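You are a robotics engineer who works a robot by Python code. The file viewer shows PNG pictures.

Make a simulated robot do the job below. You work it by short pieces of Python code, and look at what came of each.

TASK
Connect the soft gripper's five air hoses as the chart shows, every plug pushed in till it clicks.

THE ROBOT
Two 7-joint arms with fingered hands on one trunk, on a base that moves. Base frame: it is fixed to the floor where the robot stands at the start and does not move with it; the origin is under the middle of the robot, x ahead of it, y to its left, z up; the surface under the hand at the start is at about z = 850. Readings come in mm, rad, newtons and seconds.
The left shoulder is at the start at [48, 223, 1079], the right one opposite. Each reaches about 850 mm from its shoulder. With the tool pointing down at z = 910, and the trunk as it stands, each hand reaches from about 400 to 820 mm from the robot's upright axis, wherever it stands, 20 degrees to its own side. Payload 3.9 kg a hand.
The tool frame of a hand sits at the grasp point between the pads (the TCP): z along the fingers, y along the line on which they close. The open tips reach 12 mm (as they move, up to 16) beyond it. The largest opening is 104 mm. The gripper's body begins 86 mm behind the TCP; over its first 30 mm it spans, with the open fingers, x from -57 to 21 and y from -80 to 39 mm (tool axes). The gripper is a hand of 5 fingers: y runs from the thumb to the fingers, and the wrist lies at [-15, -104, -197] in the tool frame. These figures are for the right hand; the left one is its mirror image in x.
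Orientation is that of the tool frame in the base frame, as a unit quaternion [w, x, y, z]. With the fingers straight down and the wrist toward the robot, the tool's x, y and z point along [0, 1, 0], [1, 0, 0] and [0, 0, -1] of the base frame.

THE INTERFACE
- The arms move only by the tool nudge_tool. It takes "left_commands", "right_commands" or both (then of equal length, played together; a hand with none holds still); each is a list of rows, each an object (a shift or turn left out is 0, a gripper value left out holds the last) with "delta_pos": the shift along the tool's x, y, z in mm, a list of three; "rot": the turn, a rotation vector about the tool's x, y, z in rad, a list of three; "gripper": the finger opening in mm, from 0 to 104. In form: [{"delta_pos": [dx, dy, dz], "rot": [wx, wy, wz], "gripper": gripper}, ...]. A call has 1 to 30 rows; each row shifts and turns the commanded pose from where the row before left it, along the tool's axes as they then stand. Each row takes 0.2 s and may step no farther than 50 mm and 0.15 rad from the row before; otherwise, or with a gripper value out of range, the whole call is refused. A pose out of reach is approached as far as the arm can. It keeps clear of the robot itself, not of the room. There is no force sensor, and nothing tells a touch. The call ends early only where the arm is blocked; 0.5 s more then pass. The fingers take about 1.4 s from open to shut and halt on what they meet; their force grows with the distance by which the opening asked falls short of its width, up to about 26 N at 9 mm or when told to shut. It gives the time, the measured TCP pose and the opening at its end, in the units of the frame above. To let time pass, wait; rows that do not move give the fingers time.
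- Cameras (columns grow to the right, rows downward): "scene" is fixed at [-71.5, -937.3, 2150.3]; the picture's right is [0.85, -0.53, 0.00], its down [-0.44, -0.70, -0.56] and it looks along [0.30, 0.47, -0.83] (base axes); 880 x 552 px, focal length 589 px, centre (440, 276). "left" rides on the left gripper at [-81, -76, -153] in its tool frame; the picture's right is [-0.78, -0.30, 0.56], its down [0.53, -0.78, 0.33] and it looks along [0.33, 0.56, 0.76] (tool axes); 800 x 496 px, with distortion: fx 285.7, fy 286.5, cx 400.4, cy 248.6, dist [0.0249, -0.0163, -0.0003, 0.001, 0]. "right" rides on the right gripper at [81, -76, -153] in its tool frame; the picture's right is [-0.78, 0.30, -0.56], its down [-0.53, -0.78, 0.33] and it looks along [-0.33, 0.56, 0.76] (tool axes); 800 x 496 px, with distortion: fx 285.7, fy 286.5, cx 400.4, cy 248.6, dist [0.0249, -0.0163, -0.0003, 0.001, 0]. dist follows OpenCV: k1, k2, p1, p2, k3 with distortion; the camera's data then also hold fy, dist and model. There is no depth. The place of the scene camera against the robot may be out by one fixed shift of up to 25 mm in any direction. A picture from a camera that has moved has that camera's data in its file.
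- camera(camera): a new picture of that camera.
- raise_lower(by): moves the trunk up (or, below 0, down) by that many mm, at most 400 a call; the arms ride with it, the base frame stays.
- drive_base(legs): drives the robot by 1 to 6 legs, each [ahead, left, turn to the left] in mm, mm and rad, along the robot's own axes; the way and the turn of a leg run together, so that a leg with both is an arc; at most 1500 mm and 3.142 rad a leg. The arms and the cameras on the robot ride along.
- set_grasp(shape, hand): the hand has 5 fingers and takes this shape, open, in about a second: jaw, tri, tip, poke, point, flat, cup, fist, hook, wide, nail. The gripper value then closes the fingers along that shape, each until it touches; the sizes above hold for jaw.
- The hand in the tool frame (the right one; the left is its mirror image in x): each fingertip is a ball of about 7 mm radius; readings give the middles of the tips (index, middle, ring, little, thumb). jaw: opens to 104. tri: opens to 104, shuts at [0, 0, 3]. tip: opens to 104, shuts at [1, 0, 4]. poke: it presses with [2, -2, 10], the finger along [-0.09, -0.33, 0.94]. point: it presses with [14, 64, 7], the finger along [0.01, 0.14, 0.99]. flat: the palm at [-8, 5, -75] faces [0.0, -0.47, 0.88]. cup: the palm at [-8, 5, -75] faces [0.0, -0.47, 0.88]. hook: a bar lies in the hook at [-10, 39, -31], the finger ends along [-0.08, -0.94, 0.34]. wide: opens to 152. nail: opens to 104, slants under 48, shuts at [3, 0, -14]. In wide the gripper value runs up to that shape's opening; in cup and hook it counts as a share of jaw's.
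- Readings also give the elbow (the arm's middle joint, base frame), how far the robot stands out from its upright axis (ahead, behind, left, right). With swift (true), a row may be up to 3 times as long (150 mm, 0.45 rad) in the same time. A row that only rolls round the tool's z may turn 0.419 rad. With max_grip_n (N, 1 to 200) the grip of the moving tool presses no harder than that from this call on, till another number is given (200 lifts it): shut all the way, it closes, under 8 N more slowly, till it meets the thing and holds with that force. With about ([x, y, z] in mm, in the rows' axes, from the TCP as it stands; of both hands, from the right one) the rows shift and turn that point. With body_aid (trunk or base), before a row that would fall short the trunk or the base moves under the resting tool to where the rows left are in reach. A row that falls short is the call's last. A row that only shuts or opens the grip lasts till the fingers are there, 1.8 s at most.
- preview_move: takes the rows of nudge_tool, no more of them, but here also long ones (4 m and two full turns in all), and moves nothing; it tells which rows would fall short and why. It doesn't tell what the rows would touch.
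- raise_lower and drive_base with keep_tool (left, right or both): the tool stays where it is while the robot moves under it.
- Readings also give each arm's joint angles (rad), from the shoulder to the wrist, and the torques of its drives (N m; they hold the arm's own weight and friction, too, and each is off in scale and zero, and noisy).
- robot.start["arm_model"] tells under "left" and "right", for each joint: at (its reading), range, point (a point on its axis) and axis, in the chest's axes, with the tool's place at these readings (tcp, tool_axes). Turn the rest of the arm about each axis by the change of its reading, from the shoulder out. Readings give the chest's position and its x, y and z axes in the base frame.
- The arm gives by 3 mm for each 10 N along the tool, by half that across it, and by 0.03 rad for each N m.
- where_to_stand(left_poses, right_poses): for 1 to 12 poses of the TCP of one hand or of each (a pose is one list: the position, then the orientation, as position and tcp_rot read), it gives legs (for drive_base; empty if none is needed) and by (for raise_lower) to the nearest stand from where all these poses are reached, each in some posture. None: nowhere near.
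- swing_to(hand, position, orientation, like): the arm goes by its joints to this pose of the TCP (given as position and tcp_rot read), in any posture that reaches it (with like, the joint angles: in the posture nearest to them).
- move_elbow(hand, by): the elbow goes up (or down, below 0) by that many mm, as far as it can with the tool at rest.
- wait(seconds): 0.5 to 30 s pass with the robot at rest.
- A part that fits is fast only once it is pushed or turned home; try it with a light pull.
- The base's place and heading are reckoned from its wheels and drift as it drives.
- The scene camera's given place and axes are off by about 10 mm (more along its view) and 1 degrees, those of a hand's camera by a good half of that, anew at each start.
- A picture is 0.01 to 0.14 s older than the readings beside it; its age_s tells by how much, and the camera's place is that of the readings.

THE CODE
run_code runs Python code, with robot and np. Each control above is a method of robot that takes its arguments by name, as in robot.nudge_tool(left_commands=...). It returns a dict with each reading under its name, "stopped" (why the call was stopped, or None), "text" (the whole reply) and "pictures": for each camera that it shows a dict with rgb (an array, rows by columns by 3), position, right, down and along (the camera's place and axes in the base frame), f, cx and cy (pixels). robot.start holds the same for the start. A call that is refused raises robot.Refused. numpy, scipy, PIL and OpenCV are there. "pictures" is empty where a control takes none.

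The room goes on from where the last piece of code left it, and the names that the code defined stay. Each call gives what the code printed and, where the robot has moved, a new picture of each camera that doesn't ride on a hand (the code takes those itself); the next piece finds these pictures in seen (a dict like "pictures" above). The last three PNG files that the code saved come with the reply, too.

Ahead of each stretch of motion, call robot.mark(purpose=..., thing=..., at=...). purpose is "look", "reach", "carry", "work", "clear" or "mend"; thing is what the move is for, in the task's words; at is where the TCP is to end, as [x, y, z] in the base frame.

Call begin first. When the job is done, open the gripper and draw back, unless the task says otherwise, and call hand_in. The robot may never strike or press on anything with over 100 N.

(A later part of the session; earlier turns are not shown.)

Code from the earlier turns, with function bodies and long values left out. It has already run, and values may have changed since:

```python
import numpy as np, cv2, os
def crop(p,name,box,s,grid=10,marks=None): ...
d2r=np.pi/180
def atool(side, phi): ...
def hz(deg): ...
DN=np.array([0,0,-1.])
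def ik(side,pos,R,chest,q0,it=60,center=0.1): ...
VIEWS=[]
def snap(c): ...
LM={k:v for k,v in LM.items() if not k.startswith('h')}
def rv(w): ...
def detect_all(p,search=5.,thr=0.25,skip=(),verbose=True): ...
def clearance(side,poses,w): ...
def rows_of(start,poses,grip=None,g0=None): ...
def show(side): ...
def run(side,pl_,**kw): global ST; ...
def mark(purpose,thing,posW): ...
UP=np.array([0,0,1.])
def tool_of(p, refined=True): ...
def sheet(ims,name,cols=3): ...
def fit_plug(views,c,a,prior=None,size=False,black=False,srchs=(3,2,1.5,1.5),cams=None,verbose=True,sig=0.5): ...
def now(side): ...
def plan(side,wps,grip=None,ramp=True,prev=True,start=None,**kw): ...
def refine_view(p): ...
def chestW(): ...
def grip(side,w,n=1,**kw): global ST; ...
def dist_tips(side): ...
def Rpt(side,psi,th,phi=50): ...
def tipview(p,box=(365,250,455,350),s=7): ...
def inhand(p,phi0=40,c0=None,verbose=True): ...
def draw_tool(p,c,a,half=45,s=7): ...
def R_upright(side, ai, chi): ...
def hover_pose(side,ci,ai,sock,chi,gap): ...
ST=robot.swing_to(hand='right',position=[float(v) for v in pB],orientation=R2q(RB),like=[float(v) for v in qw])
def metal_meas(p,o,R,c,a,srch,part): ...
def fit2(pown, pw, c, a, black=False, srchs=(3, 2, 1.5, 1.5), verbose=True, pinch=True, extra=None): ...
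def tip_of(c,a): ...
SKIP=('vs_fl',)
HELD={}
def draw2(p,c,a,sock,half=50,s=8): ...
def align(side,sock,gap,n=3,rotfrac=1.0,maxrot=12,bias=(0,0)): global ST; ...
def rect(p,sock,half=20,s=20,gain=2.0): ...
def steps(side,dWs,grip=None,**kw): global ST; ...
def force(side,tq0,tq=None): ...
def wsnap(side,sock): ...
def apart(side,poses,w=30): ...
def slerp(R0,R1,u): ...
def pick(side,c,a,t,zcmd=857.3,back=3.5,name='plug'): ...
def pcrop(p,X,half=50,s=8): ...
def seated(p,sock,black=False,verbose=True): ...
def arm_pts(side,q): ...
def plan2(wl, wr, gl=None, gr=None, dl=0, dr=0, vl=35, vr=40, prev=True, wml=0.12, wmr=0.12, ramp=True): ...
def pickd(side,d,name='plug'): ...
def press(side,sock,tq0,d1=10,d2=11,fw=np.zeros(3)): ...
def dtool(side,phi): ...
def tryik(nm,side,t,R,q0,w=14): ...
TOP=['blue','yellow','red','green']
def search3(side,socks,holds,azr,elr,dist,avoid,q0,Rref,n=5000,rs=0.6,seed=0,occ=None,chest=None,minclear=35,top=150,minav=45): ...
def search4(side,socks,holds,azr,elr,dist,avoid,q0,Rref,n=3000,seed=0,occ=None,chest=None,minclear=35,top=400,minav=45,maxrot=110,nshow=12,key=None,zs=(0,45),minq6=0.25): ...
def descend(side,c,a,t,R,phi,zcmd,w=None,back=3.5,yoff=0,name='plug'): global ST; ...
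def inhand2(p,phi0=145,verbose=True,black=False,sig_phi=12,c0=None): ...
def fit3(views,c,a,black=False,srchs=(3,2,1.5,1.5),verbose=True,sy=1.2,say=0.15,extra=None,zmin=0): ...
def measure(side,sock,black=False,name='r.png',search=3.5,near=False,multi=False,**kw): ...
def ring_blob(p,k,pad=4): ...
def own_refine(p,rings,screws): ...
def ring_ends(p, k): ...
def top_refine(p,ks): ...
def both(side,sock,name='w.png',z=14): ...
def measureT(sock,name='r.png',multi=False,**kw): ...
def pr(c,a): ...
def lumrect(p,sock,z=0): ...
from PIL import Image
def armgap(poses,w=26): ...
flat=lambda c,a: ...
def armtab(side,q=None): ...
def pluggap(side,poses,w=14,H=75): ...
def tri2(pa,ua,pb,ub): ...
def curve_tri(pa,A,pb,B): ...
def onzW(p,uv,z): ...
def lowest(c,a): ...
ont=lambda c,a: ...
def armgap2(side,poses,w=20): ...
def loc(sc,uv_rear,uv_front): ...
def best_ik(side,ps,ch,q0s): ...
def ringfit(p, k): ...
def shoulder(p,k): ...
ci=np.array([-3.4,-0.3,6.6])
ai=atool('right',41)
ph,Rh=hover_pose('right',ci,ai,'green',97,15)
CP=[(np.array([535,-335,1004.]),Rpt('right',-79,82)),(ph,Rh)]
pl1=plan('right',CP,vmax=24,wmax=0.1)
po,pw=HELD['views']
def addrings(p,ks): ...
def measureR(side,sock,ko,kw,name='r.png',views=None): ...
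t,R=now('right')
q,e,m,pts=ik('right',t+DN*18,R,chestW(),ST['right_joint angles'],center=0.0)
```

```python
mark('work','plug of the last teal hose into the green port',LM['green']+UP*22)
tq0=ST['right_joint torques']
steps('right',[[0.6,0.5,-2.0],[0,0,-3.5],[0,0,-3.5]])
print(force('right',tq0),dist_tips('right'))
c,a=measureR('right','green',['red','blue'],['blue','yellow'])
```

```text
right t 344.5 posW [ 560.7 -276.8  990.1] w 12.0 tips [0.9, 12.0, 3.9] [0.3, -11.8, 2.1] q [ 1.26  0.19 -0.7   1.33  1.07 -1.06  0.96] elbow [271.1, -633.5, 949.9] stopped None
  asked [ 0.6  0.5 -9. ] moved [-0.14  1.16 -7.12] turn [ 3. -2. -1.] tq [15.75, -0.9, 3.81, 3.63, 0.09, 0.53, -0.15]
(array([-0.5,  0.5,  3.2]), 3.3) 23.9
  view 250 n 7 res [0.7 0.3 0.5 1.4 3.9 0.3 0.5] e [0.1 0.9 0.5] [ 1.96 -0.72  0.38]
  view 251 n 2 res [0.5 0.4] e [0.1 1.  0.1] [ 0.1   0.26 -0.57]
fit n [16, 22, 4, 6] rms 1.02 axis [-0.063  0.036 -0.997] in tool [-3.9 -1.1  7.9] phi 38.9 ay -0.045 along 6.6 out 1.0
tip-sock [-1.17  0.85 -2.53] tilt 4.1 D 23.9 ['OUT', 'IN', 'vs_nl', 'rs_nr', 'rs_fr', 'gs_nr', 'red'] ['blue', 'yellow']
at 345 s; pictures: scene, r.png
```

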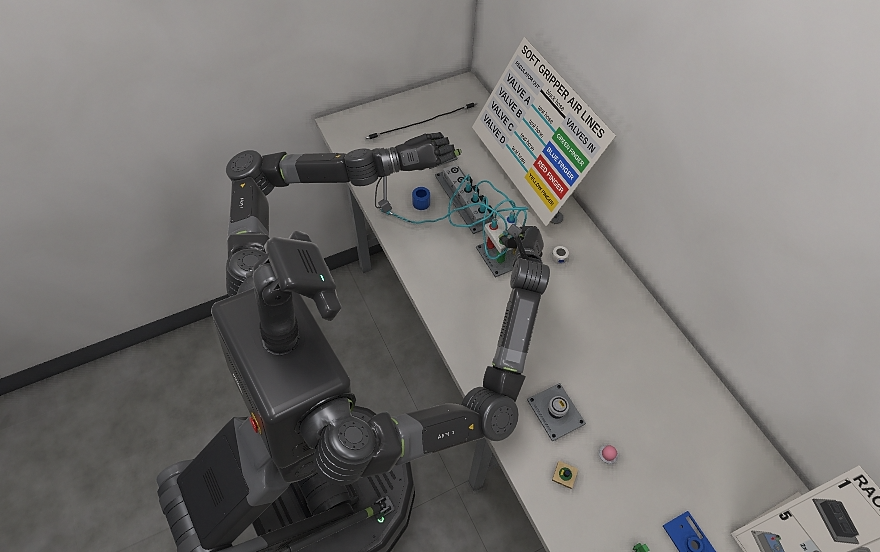

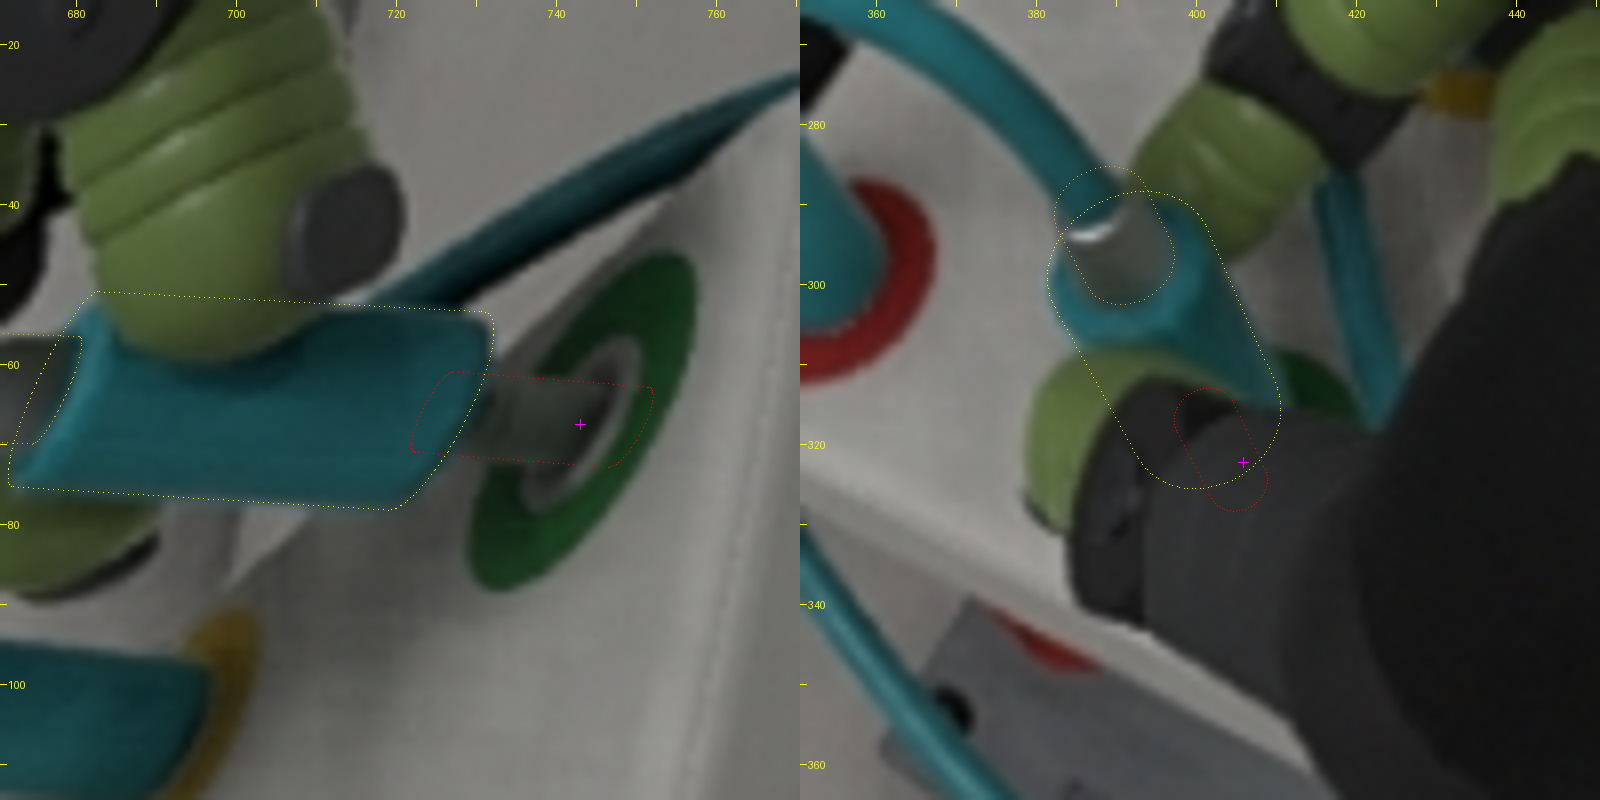

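```python
steps('right',[DN*1,DN*2.8,DN*3.1,DN*3.1],max_grip_n=17);print(force('right',tq0),dist_tips('right'))
c,a=measureR('right','green',['red','blue'],['blue','yellow'])
```

```text
right t 345.7 posW [ 560.1 -276.4  984.5] w 10.7 tips [0.0, 10.9, 2.4] [1.9, -11.0, 2.3] q [ 1.24  0.19 -0.7   1.33  1.07 -1.05  0.94] elbow [269.7, -632.7, 952.1] stopped None
  asked [  0.   0. -10.] moved [ 0.62 -1.93 -5.8 ] turn [ 5. -4. -1.] tq [11.32, -0.34, 1.25, 1.91, -0.3, -0.77, -0.42]
(array([ 0.1,  0.2, 10.4]), 10.4) 22.0
  view 252 n 9 res [0.2 0.3 0.8 1.2 1.6 0.8 0.2 0.8 0.6] e [-0.4  0.5  0.4] [ 0.44 -0.43  0.9 ]
  view 253 n 2 res [0.3 0.3] e [0.1 1.  0.4] [ 0.19  0.24 -0.51]
fit n [14, 19, 0, 6] rms 1.09 axis [-0.025  0.019 -1.   ] in tool [-3.6 -0.5  7.5] phi 37.3 ay -0.014 along 6.7 out 1.3
tip-sock [ 0.38  0.01 -7.99] tilt 1.8 D 22.0 ['IN', 'vs_nl', 'rs_nl', 'rs_nr', 'rs_fr', 'gs_nl', 'gs_nr', 'red', 'blue'] ['blue', 'yellow']
at 346 s; pictures: scene, r.png
```

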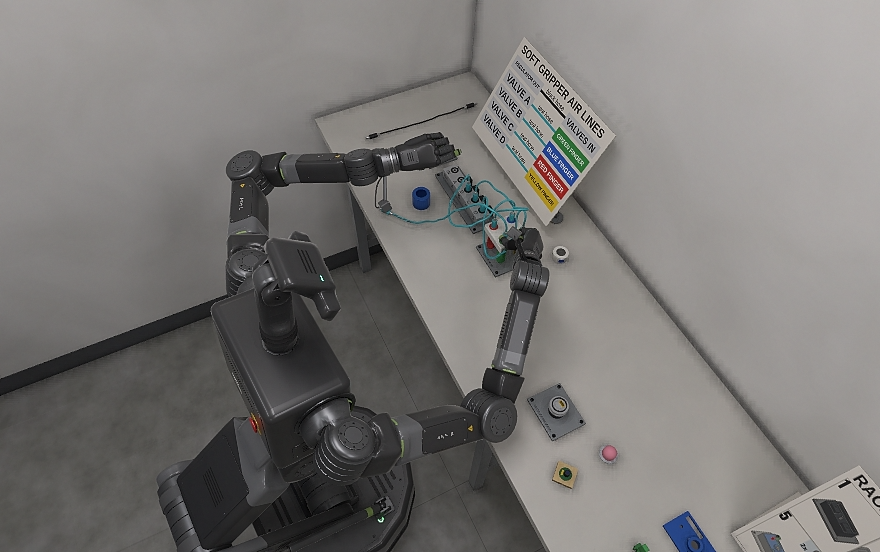

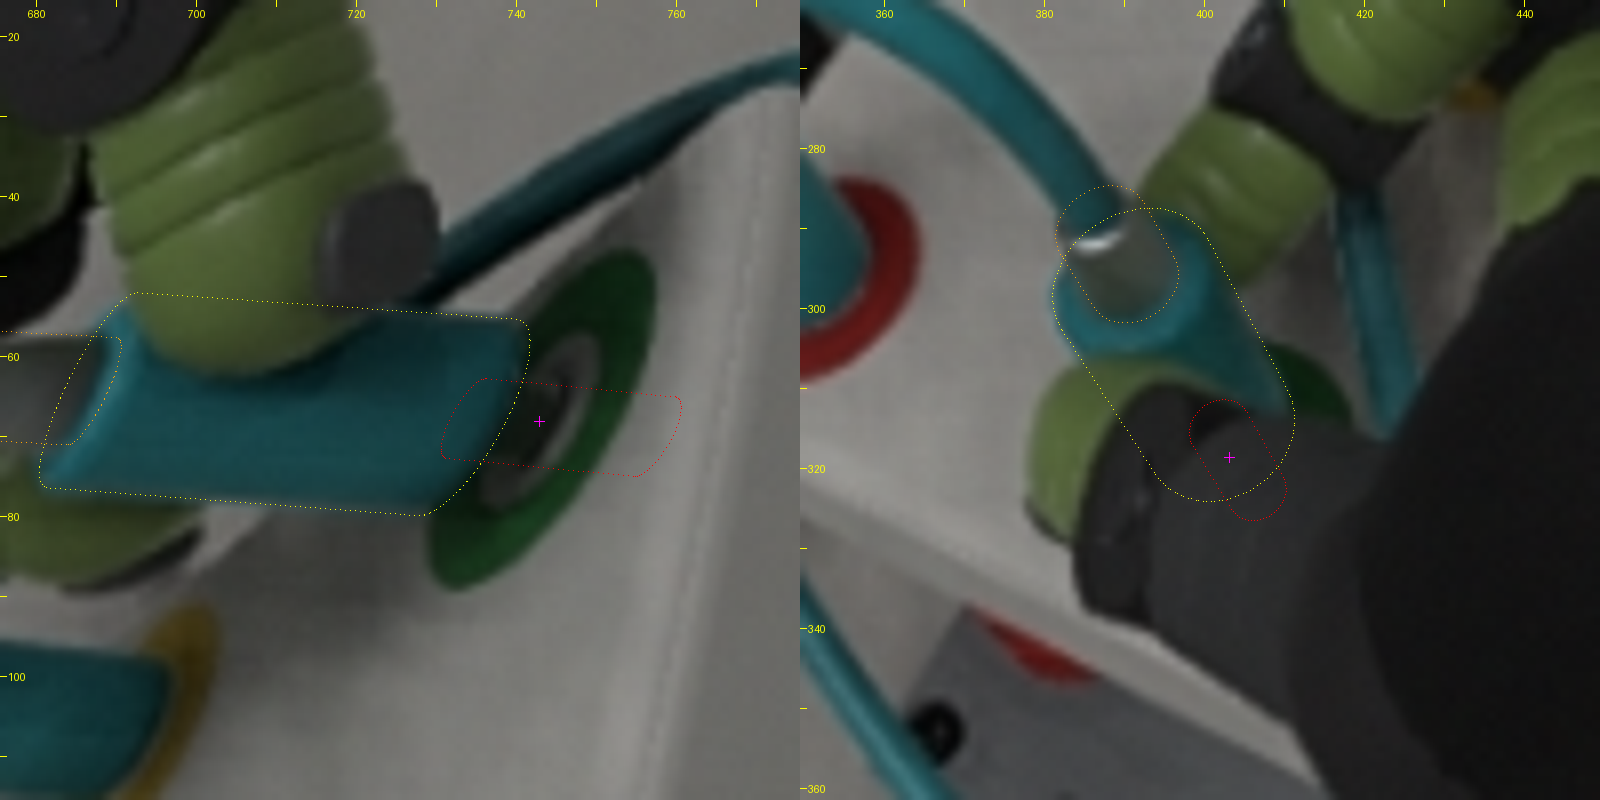

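```python
d=np.array([-0.3,0.3,-11.0])
steps('right',[d*0.12,d*0.28,d*0.32,d*0.28],max_grip_n=20);print(force('right',tq0),dist_tips('right'))
c,a=measureR('right','green',['red','blue'],['blue','yellow'])
pw=HELD['views'][1];print({k:shoulder(pw,k) for k in TOP})
```

```text
right t 346.8 posW [ 560.4 -277.1  978.4] w 10.6 tips [0.0, 10.9, 2.4] [2.9, -11.1, 1.9] q [ 1.23  0.19 -0.7   1.33  1.06 -1.03  0.93] elbow [266.3, -634.3, 944.3] stopped None
  asked [ -0.3   0.3 -11. ] moved [-0.5   0.81 -5.73] turn [ 5. -6.  1.] tq [7.9, -0.15, -1.04, 0.65, -0.48, -1.78, -0.56]
(array([ 0.8, -0.6, 15.9]), 15.9) 22.2
  view 254 n 6 res [0.2 0.6 0.4 0.1 0.8 0.9] e [1.  1.  1.1] [ 1.15 -0.35  0.66]
  view 255 n 2 res [0.2 0.2] e [-1.   0.3  1.6] [ 0.17  1.02 -0.03]
fit n [10, 14, 0, 5] rms 0.71 axis [ 0.008 -0.033 -0.999] in tool [-2.9 -0.3  6.8] phi 33.9 ay 0.005 along 6.2 out 1.4
tip-sock [  1.34  -1.29 -12.67] tilt 2.0 D 22.2 ['vs_nl', 'rs_nl', 'gs_nl', 'gs_nr', 'red', 'blue'] ['blue', 'yellow']
{'blue': (np.float64(25.29), 21), 'yellow': (np.float64(24.98), 21), 'red': (np.float64(25.56), 26), 'green': (np.float64(25.3), 8)}
at 347 s; pictures: scene, r.png
```

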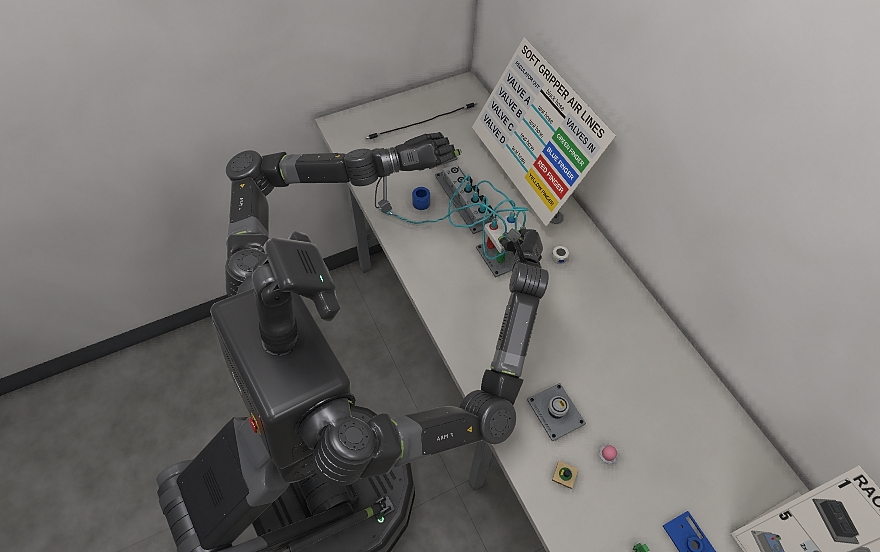

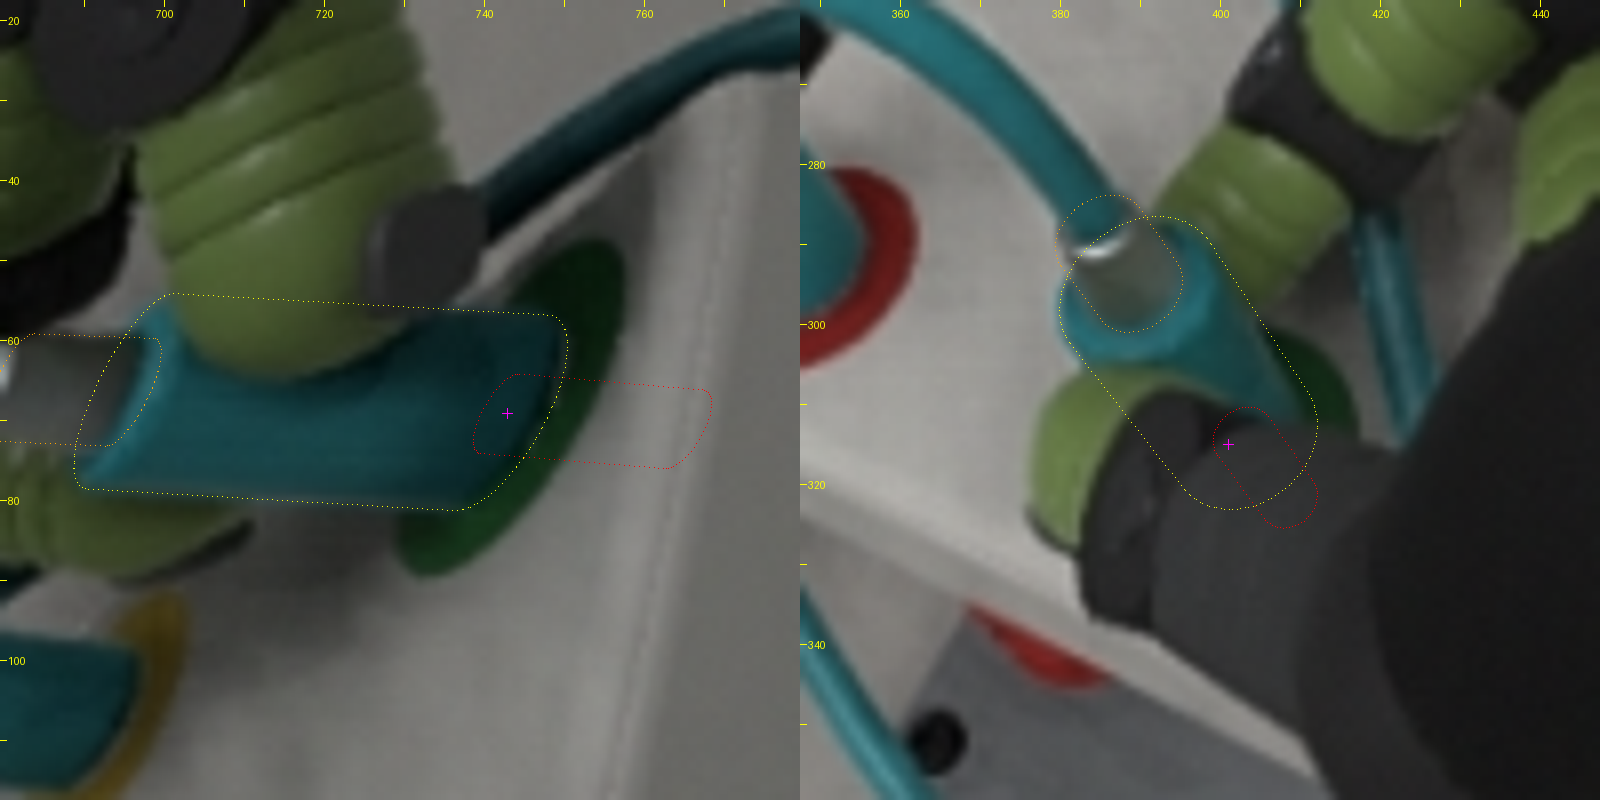

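```python
d=np.array([0.3,-0.8,23.0])
steps('right',[d*0.25,d*0.3,d*0.25,d*0.2],max_grip_n=14);print(force('right',tq0),dist_tips('right'))
pw=wsnap('left','green');addrings(pw,['blue','yellow']);po=snap('right');print({k:shoulder(pw,k) for k in TOP})
sheet([pcrop(pw,LM['green']+UP*14),pcrop(po,LM['green']+UP*14)],'w.png')
```

```text
right t 348.1 posW [ 560.1 -275.5  988.2] w 7.4 tips [1.7, 9.5, 3.9] [-4.2, -11.6, 2.8] q [ 1.25  0.19 -0.7   1.34  1.06 -1.07  0.96] elbow [272.0, -630.8, 949.8] stopped None
  asked [ 0.3 -0.8 23. ] moved [-0.49  0.47 10.57] turn [-13.  14.   0.] tq [22.27, -1.22, 8.19, 6.49, 0.48, 2.61, 0.26]
(array([-0.4,  2.3, -7.9]), -7.6) 21.9
  view 256 n 1 res [0.1] e [-0.8  0.2  1. ] [0.21 0.58 0.06]
{'blue': (np.float64(24.85), 21), 'yellow': (np.float64(25.43), 21), 'red': (np.float64(25.5), 26), 'green': (np.float64(32.17), 13)}
at 348 s; pictures: scene, w.png
```

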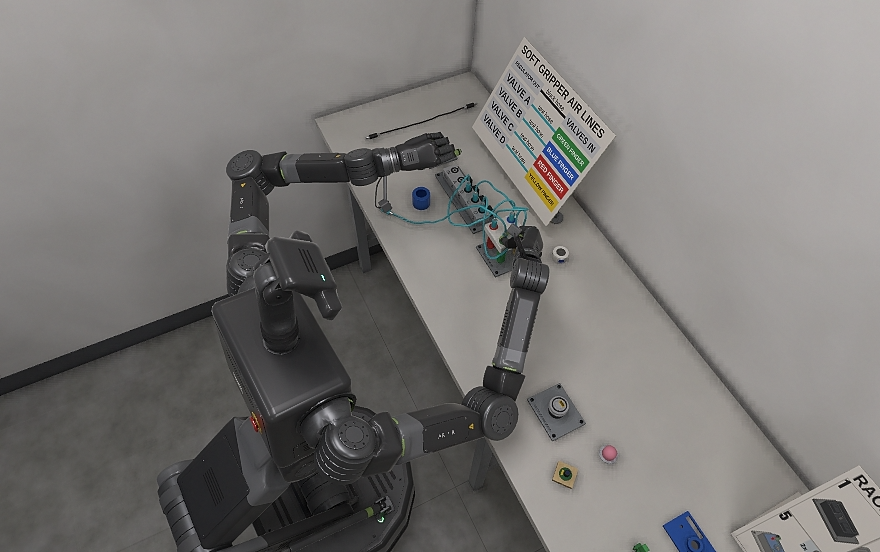

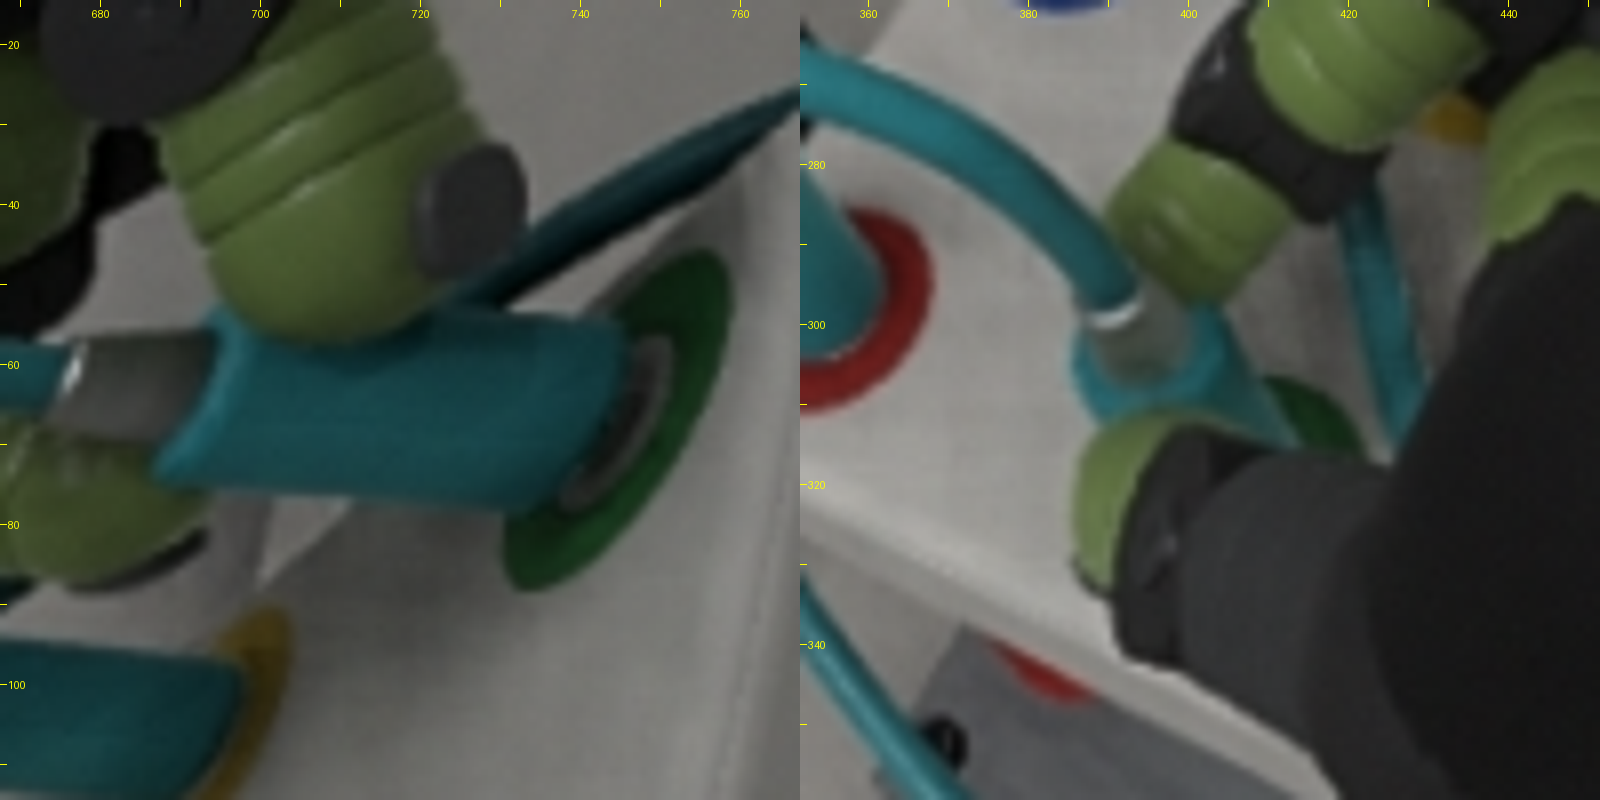

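```python
mark('mend','plug in the green port',LM['green']+UP*24)
steps('right',[[0,0.4,-3.5],[0,0.3,-2.5],[0,0,0]],grip=[0,12,22]);print(force('right',tq0),dist_tips('right'))
pw=wsnap('left','green');addrings(pw,['blue','yellow']);po=snap('right');detect_all(po,3.5,skip=SKIP+('green',),verbose=False);addrings(po,['red','blue'])
P=LM['green']
def pr(c,a):
    x=c+a*((P[2]-c[2])/a[2]);return [(x[0]-P[0])/0.5,(x[1]-P[1])/0.5]
c,a=fit_plug([po,pw],P+UP*15.5,DN,prior=pr);print('gap',c[2]-P[2]-12.6)
t,R=tool_of(po);m=t+R@np.array([0.3,0.2,3.2]);print('plug - tips mid',(c-m).round(1),'axis at tips',(c+a*((m-c)@a)-m).round(1))
sheet([draw2(pw,c,a,P),draw2(po,c,a,P)],'w.png')
```

```text
right t 349.9 posW [ 560.7 -275.4  985.1] w 22.5 tips [0.3, 17.9, 4.4] [-0.5, -18.8, 3.1] q [ 1.25  0.19 -0.7   1.33  1.06 -1.06  0.95] elbow [270.0, -630.5, 949.6] stopped None
  asked [ 0.   0.7 -6. ] moved [ 1.13  0.2  -4.56] turn [-0.  0. -2.] tq [17.35, -0.89, 4.62, 4.53, 0.22, 1.02, -0.03]
(array([0.3, 1.3, 0.5]), 0.7) 36.7
  view 258 n 2 res [2.4 2.1] e [-3.3  0.1 -1.2] [ 1.81 -0.33  0.85]
  view 259 n 6 res [0.3 1.2 1.1 0.4 0.5 0.4] e [ 0.4 -0.1 -0.2] [0.55 0.02 0.87]
plug [ 559.48 -273.18  975.26] [ 0.023 -0.067 -0.997] az -70.8 n [26, 30] rms 1.36 sd [0.09 0.11 0.17 0.26 0.21] 
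gap 3.06971024004306
plug - tips mid [-1.3 -0.3 -7.2] axis at tips [-1.5  0.2 -0. ]
at 350 s; pictures: scene, w.png
```

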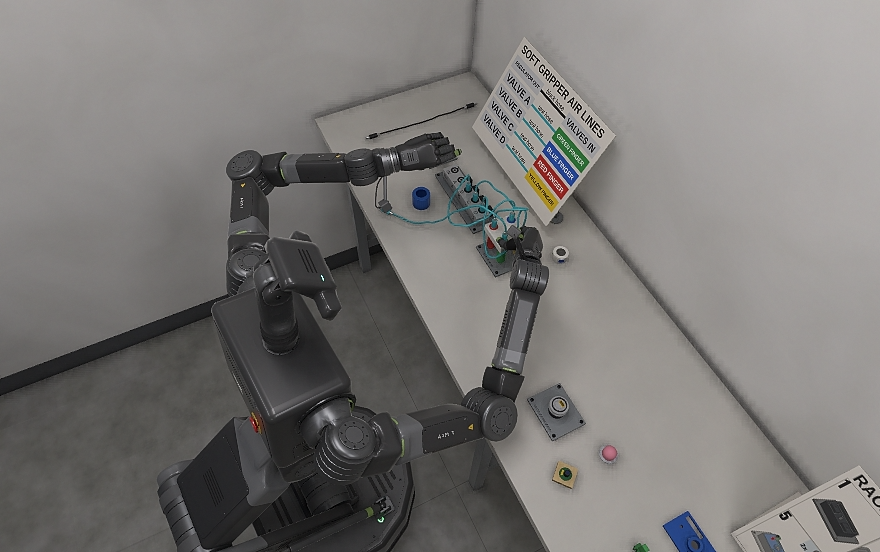

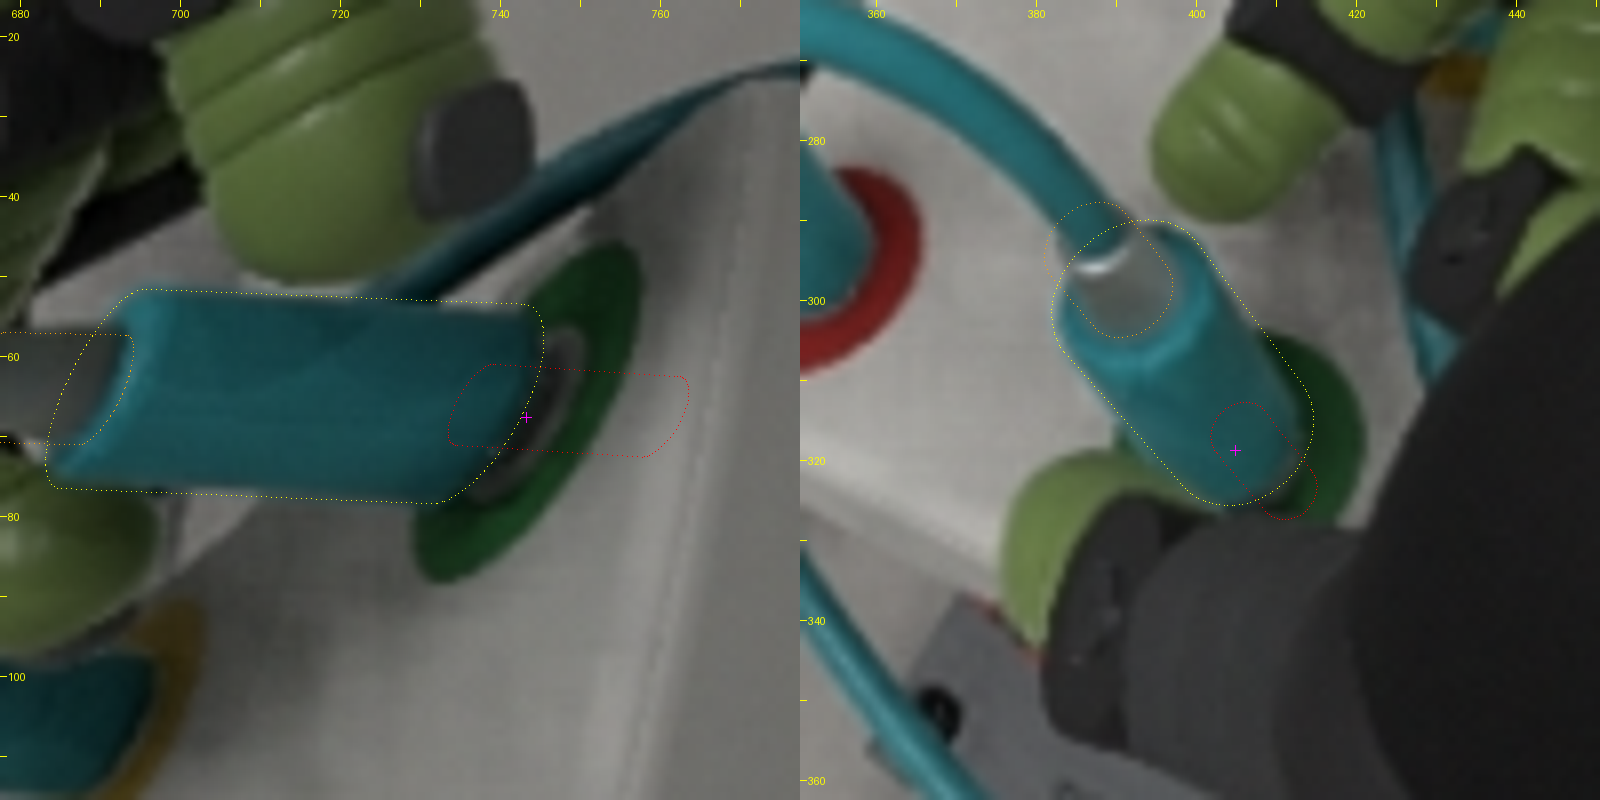

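```python
mt=np.array([0.3,0.2,3.2]);R2=R@rv(np.array([0,1.,0])*0)  
cands=[R@rv(np.array([0,s,0.])*13*d2r) for s in(1,-1)];R2=min(cands,key=lambda Q:Q[2,2])
m2=c-a*4.8+hz(97)*1.6;t2=m2-R2@mt
print(np.degrees(np.arcsin(-R[2,2])),np.degrees(np.arcsin(-R2[2,2])),(t2-t).round(1),clearance('right',[(t2,R2)],22))
poses=[(t+(t2-t)*u,slerp(R,R2,u)) for u in(0.3,0.7,1)]
ST=robot.nudge_tool(right_commands=rows_of((t,R),poses,20));show('right')
tq1=ST['right_joint torques']
grip('right',0,n=6,max_grip_n=13);print(force('right',tq1),dist_tips('right'))
po,pw=both('right','green')
```

```text
36.47068903869581 49.46734632128318 [-1.7  2.1 -1.8] {'stand': (12.4, 0, 0)}
right t 350.9 posW [ 559.2 -274.5  982.3] w 20.8 tips [-0.1, 17.3, 4.3] [-0.3, -17.4, 3.0] q [ 1.36  0.16 -0.79  1.3   0.97 -1.2   0.96] elbow [284.8, -621.3, 982.7] stopped None
right t 352.9 posW [ 559.2 -274.2  981.9] w 10.9 tips [1.3, 11.3, 3.9] [0.3, -11.0, 2.9] q [ 1.35  0.16 -0.79  1.3   0.97 -1.2   0.96] elbow [284.1, -620.5, 980.0] stopped None
(array([-0.7,  0.1, -0.9]), -0.9) 22.3
at 353 s; pictures: scene, w.png
```

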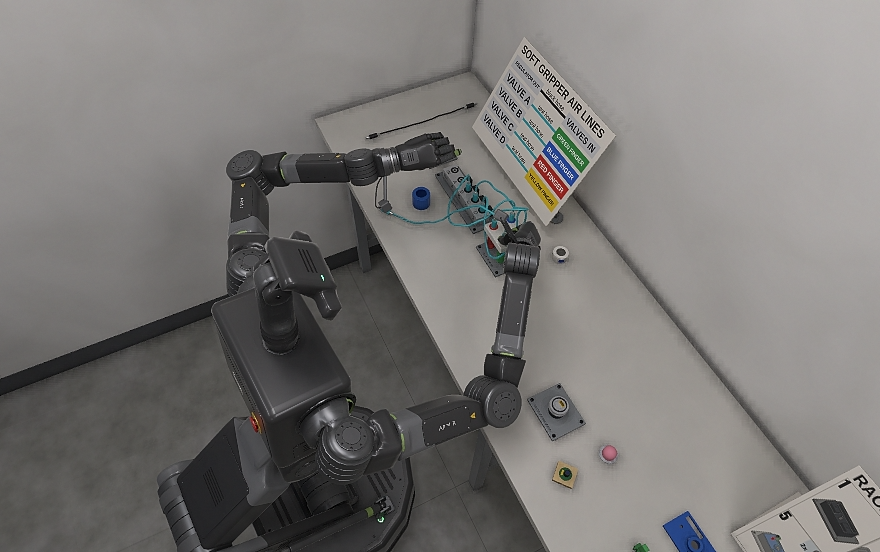

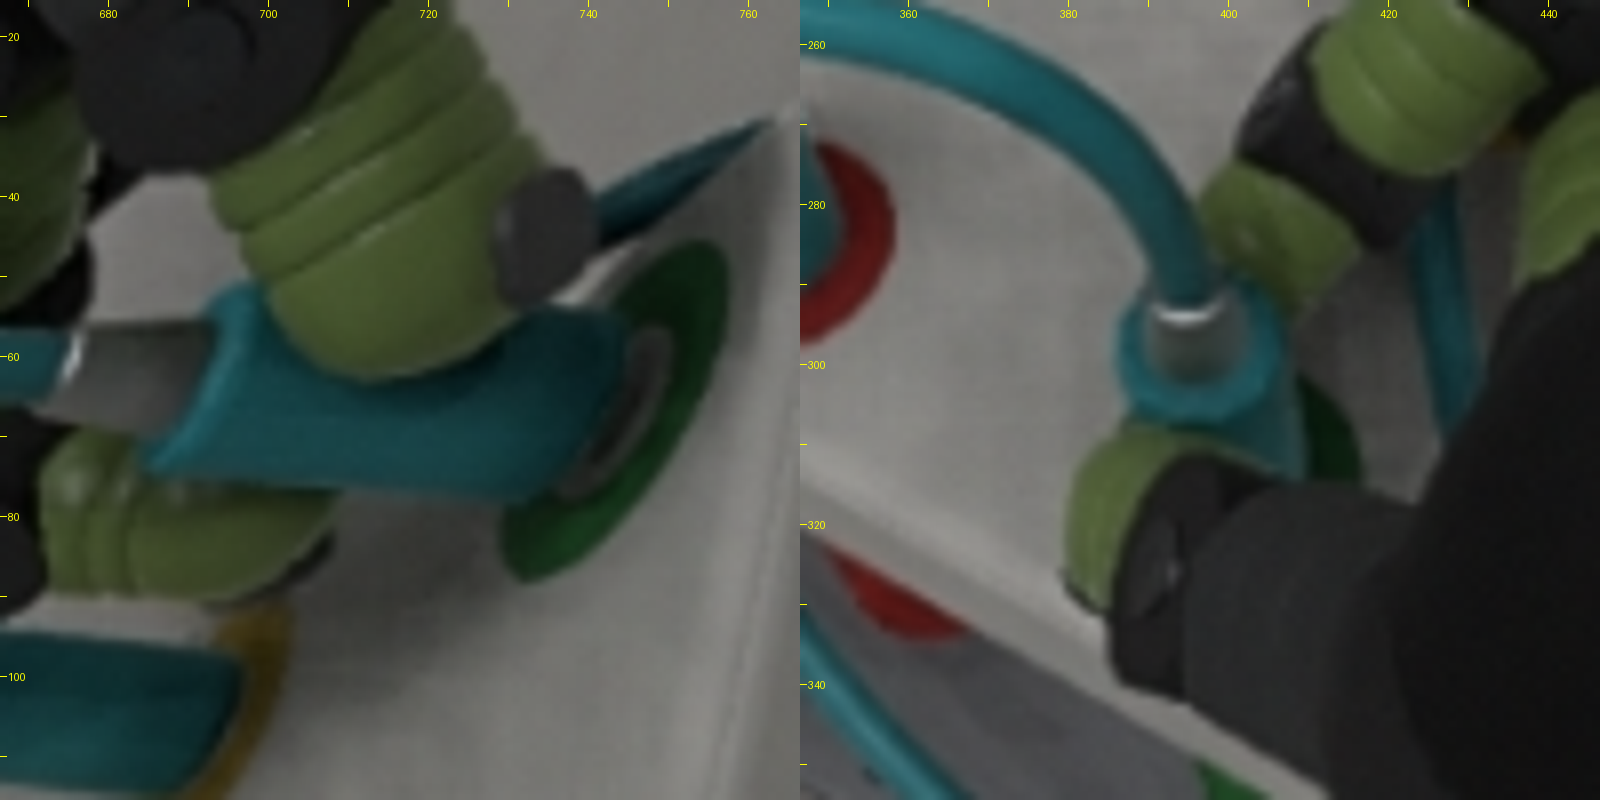

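```python
steps('right',[UP*3,UP*3.5,UP*3.5],max_grip_n=15);print(force('right',tq0),force('right',tq1),dist_tips('right'))
t,R=now('right');HELD['c'],HELD['a']=np.array([-3,0,5.5]),atool('right',48)
po=snap('right');pw=snap('left');sheet([pcrop(pw,LM['green']+UP*14),pcrop(po,LM['green']+UP*14)],'w.png')
c,a=measureR('right','green',['red','blue'],['blue','yellow'],views=(po,pw))
```

```text
right t 354.0 posW [ 559.5 -274.1  992.8] w 9.6 tips [4.0, 10.8, 3.9] [-3.0, -10.1, 2.5] q [ 1.37  0.16 -0.78  1.3   0.98 -1.22  0.97] elbow [284.7, -618.9, 989.5] stopped None
  asked [ 0.  0. 10.] moved [-1.7   1.   10.36] turn [ 2.  0. -1.] tq [17.22, -1.74, 4.78, 3.84, 0.07, 0.95, -0.05]
(array([-2.5, -1.1,  1.1]), 0.9) (array([-2.3, -2.3,  0.5]), 0.1) 22.1
  view 262 n 6 res [0.3 0.1 0.8 1.  4.5 0.5] e [-0.1  0.1  0.9] [-0.19  0.8   0.95]
  view 263 n 1 res [0.1] e [-1.   0.2  1. ] [0.17 0.73 0.02]
fit n [0, 2, 5, 6] rms 0.95 axis [ 0.041 -0.105 -0.994] in tool [-3.4  0.6  5.1] phi 43.1 ay 0.047 along 4.1 out -1.3
tip-sock [ 1.21 -3.49  1.51] tilt 6.5 D 22.1 ['OUT', 'rs_fr', 'gs_nl', 'gs_nr', 'vs_fr', 'blue'] ['blue']
at 355 s; pictures: scene, w.png, r.png
```

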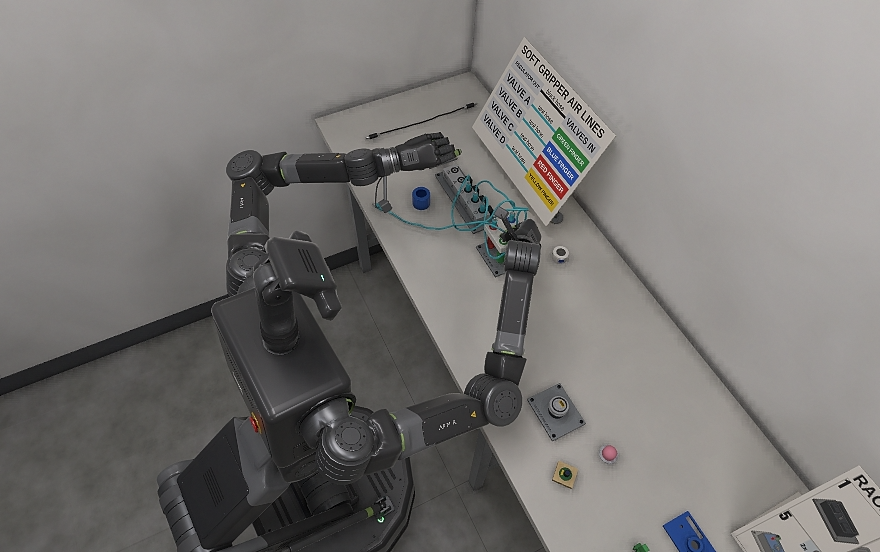

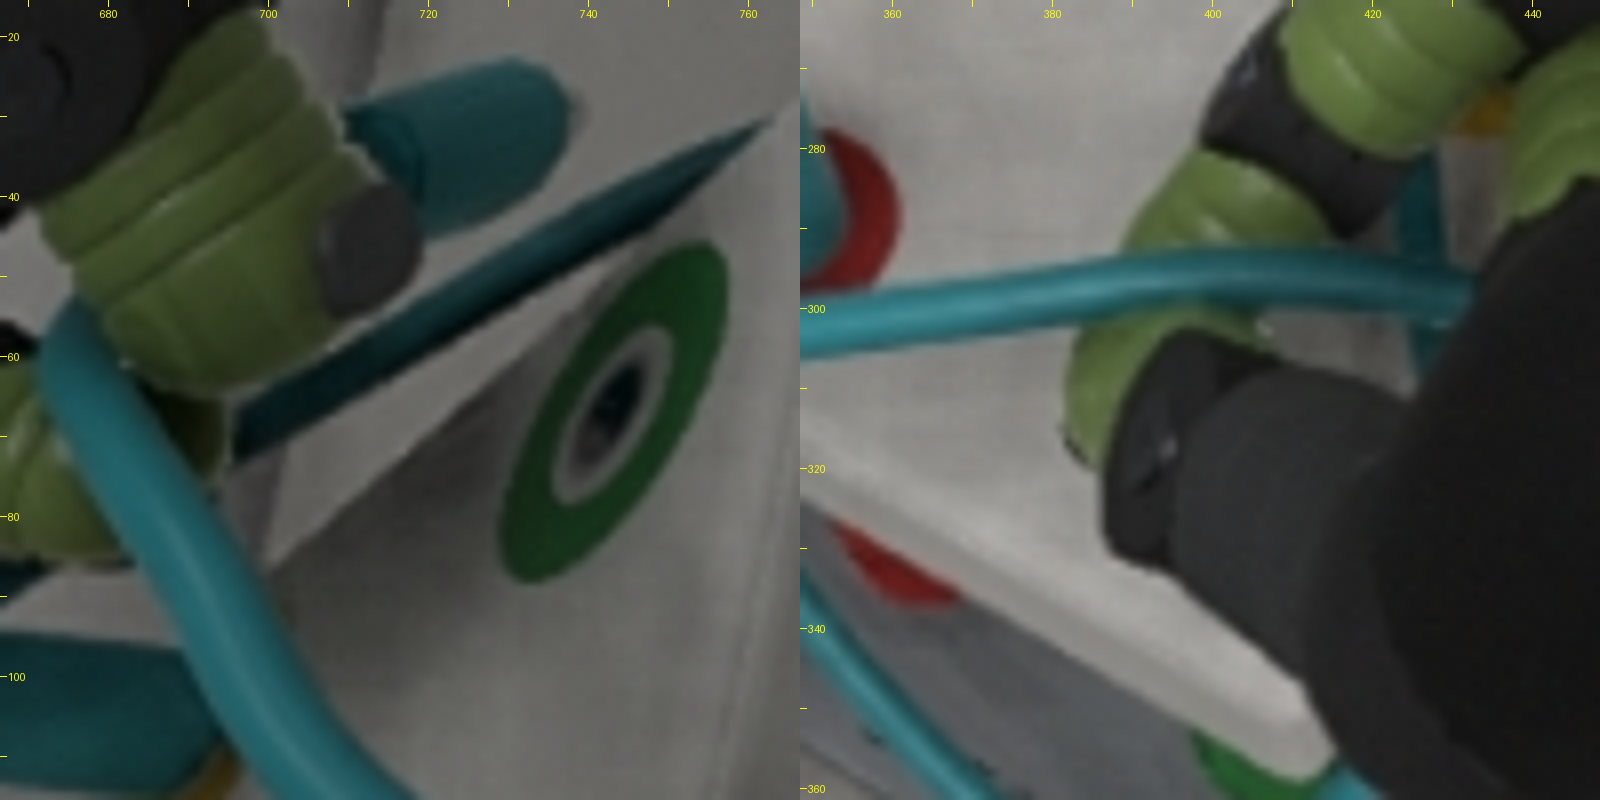

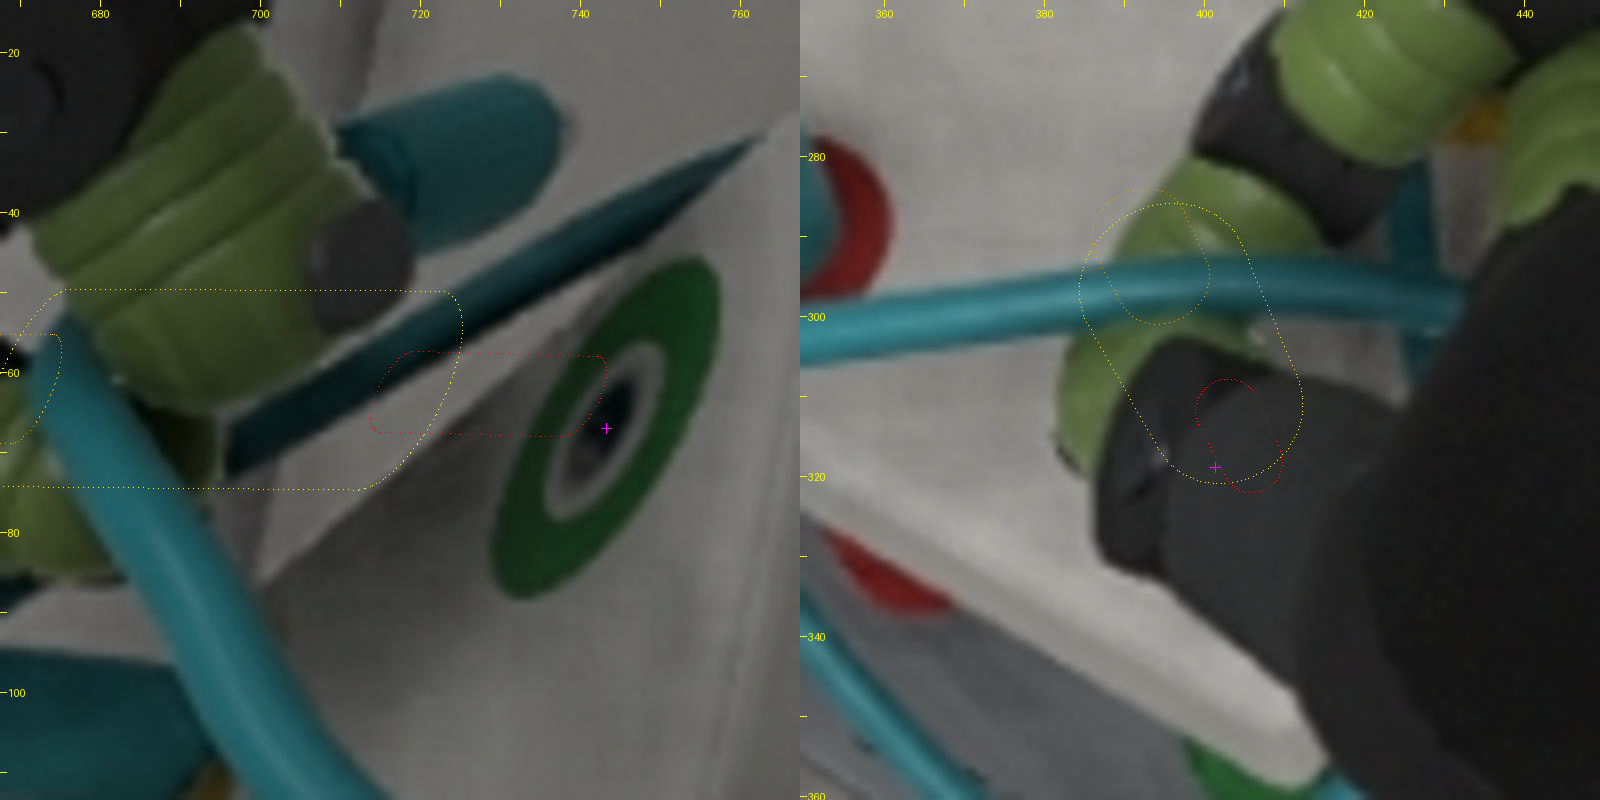

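```python
ST=robot.wait(seconds=0.5);show('right')
po=snap('right');pw=snap('left');sc=snap('scene')
crop(pw,None,(560,0,800,260),5).save('a.png');crop(po,None,(200,150,560,496),4).save('b.png');crop(sc,None,(360,160,600,330),6).save('c.png')
```

```text
right t 356.7 posW [ 558.5 -274.   991.3] w 0.0 tips [1.4, 4.8, 4.0] [0.2, -5.6, 3.3] q [ 1.37  0.16 -0.78  1.3   0.98 -1.22  0.97] elbow [284.7, -618.9, 989.5] stopped None
at 357 s; pictures: scene, a.png, b.png, c.png
```

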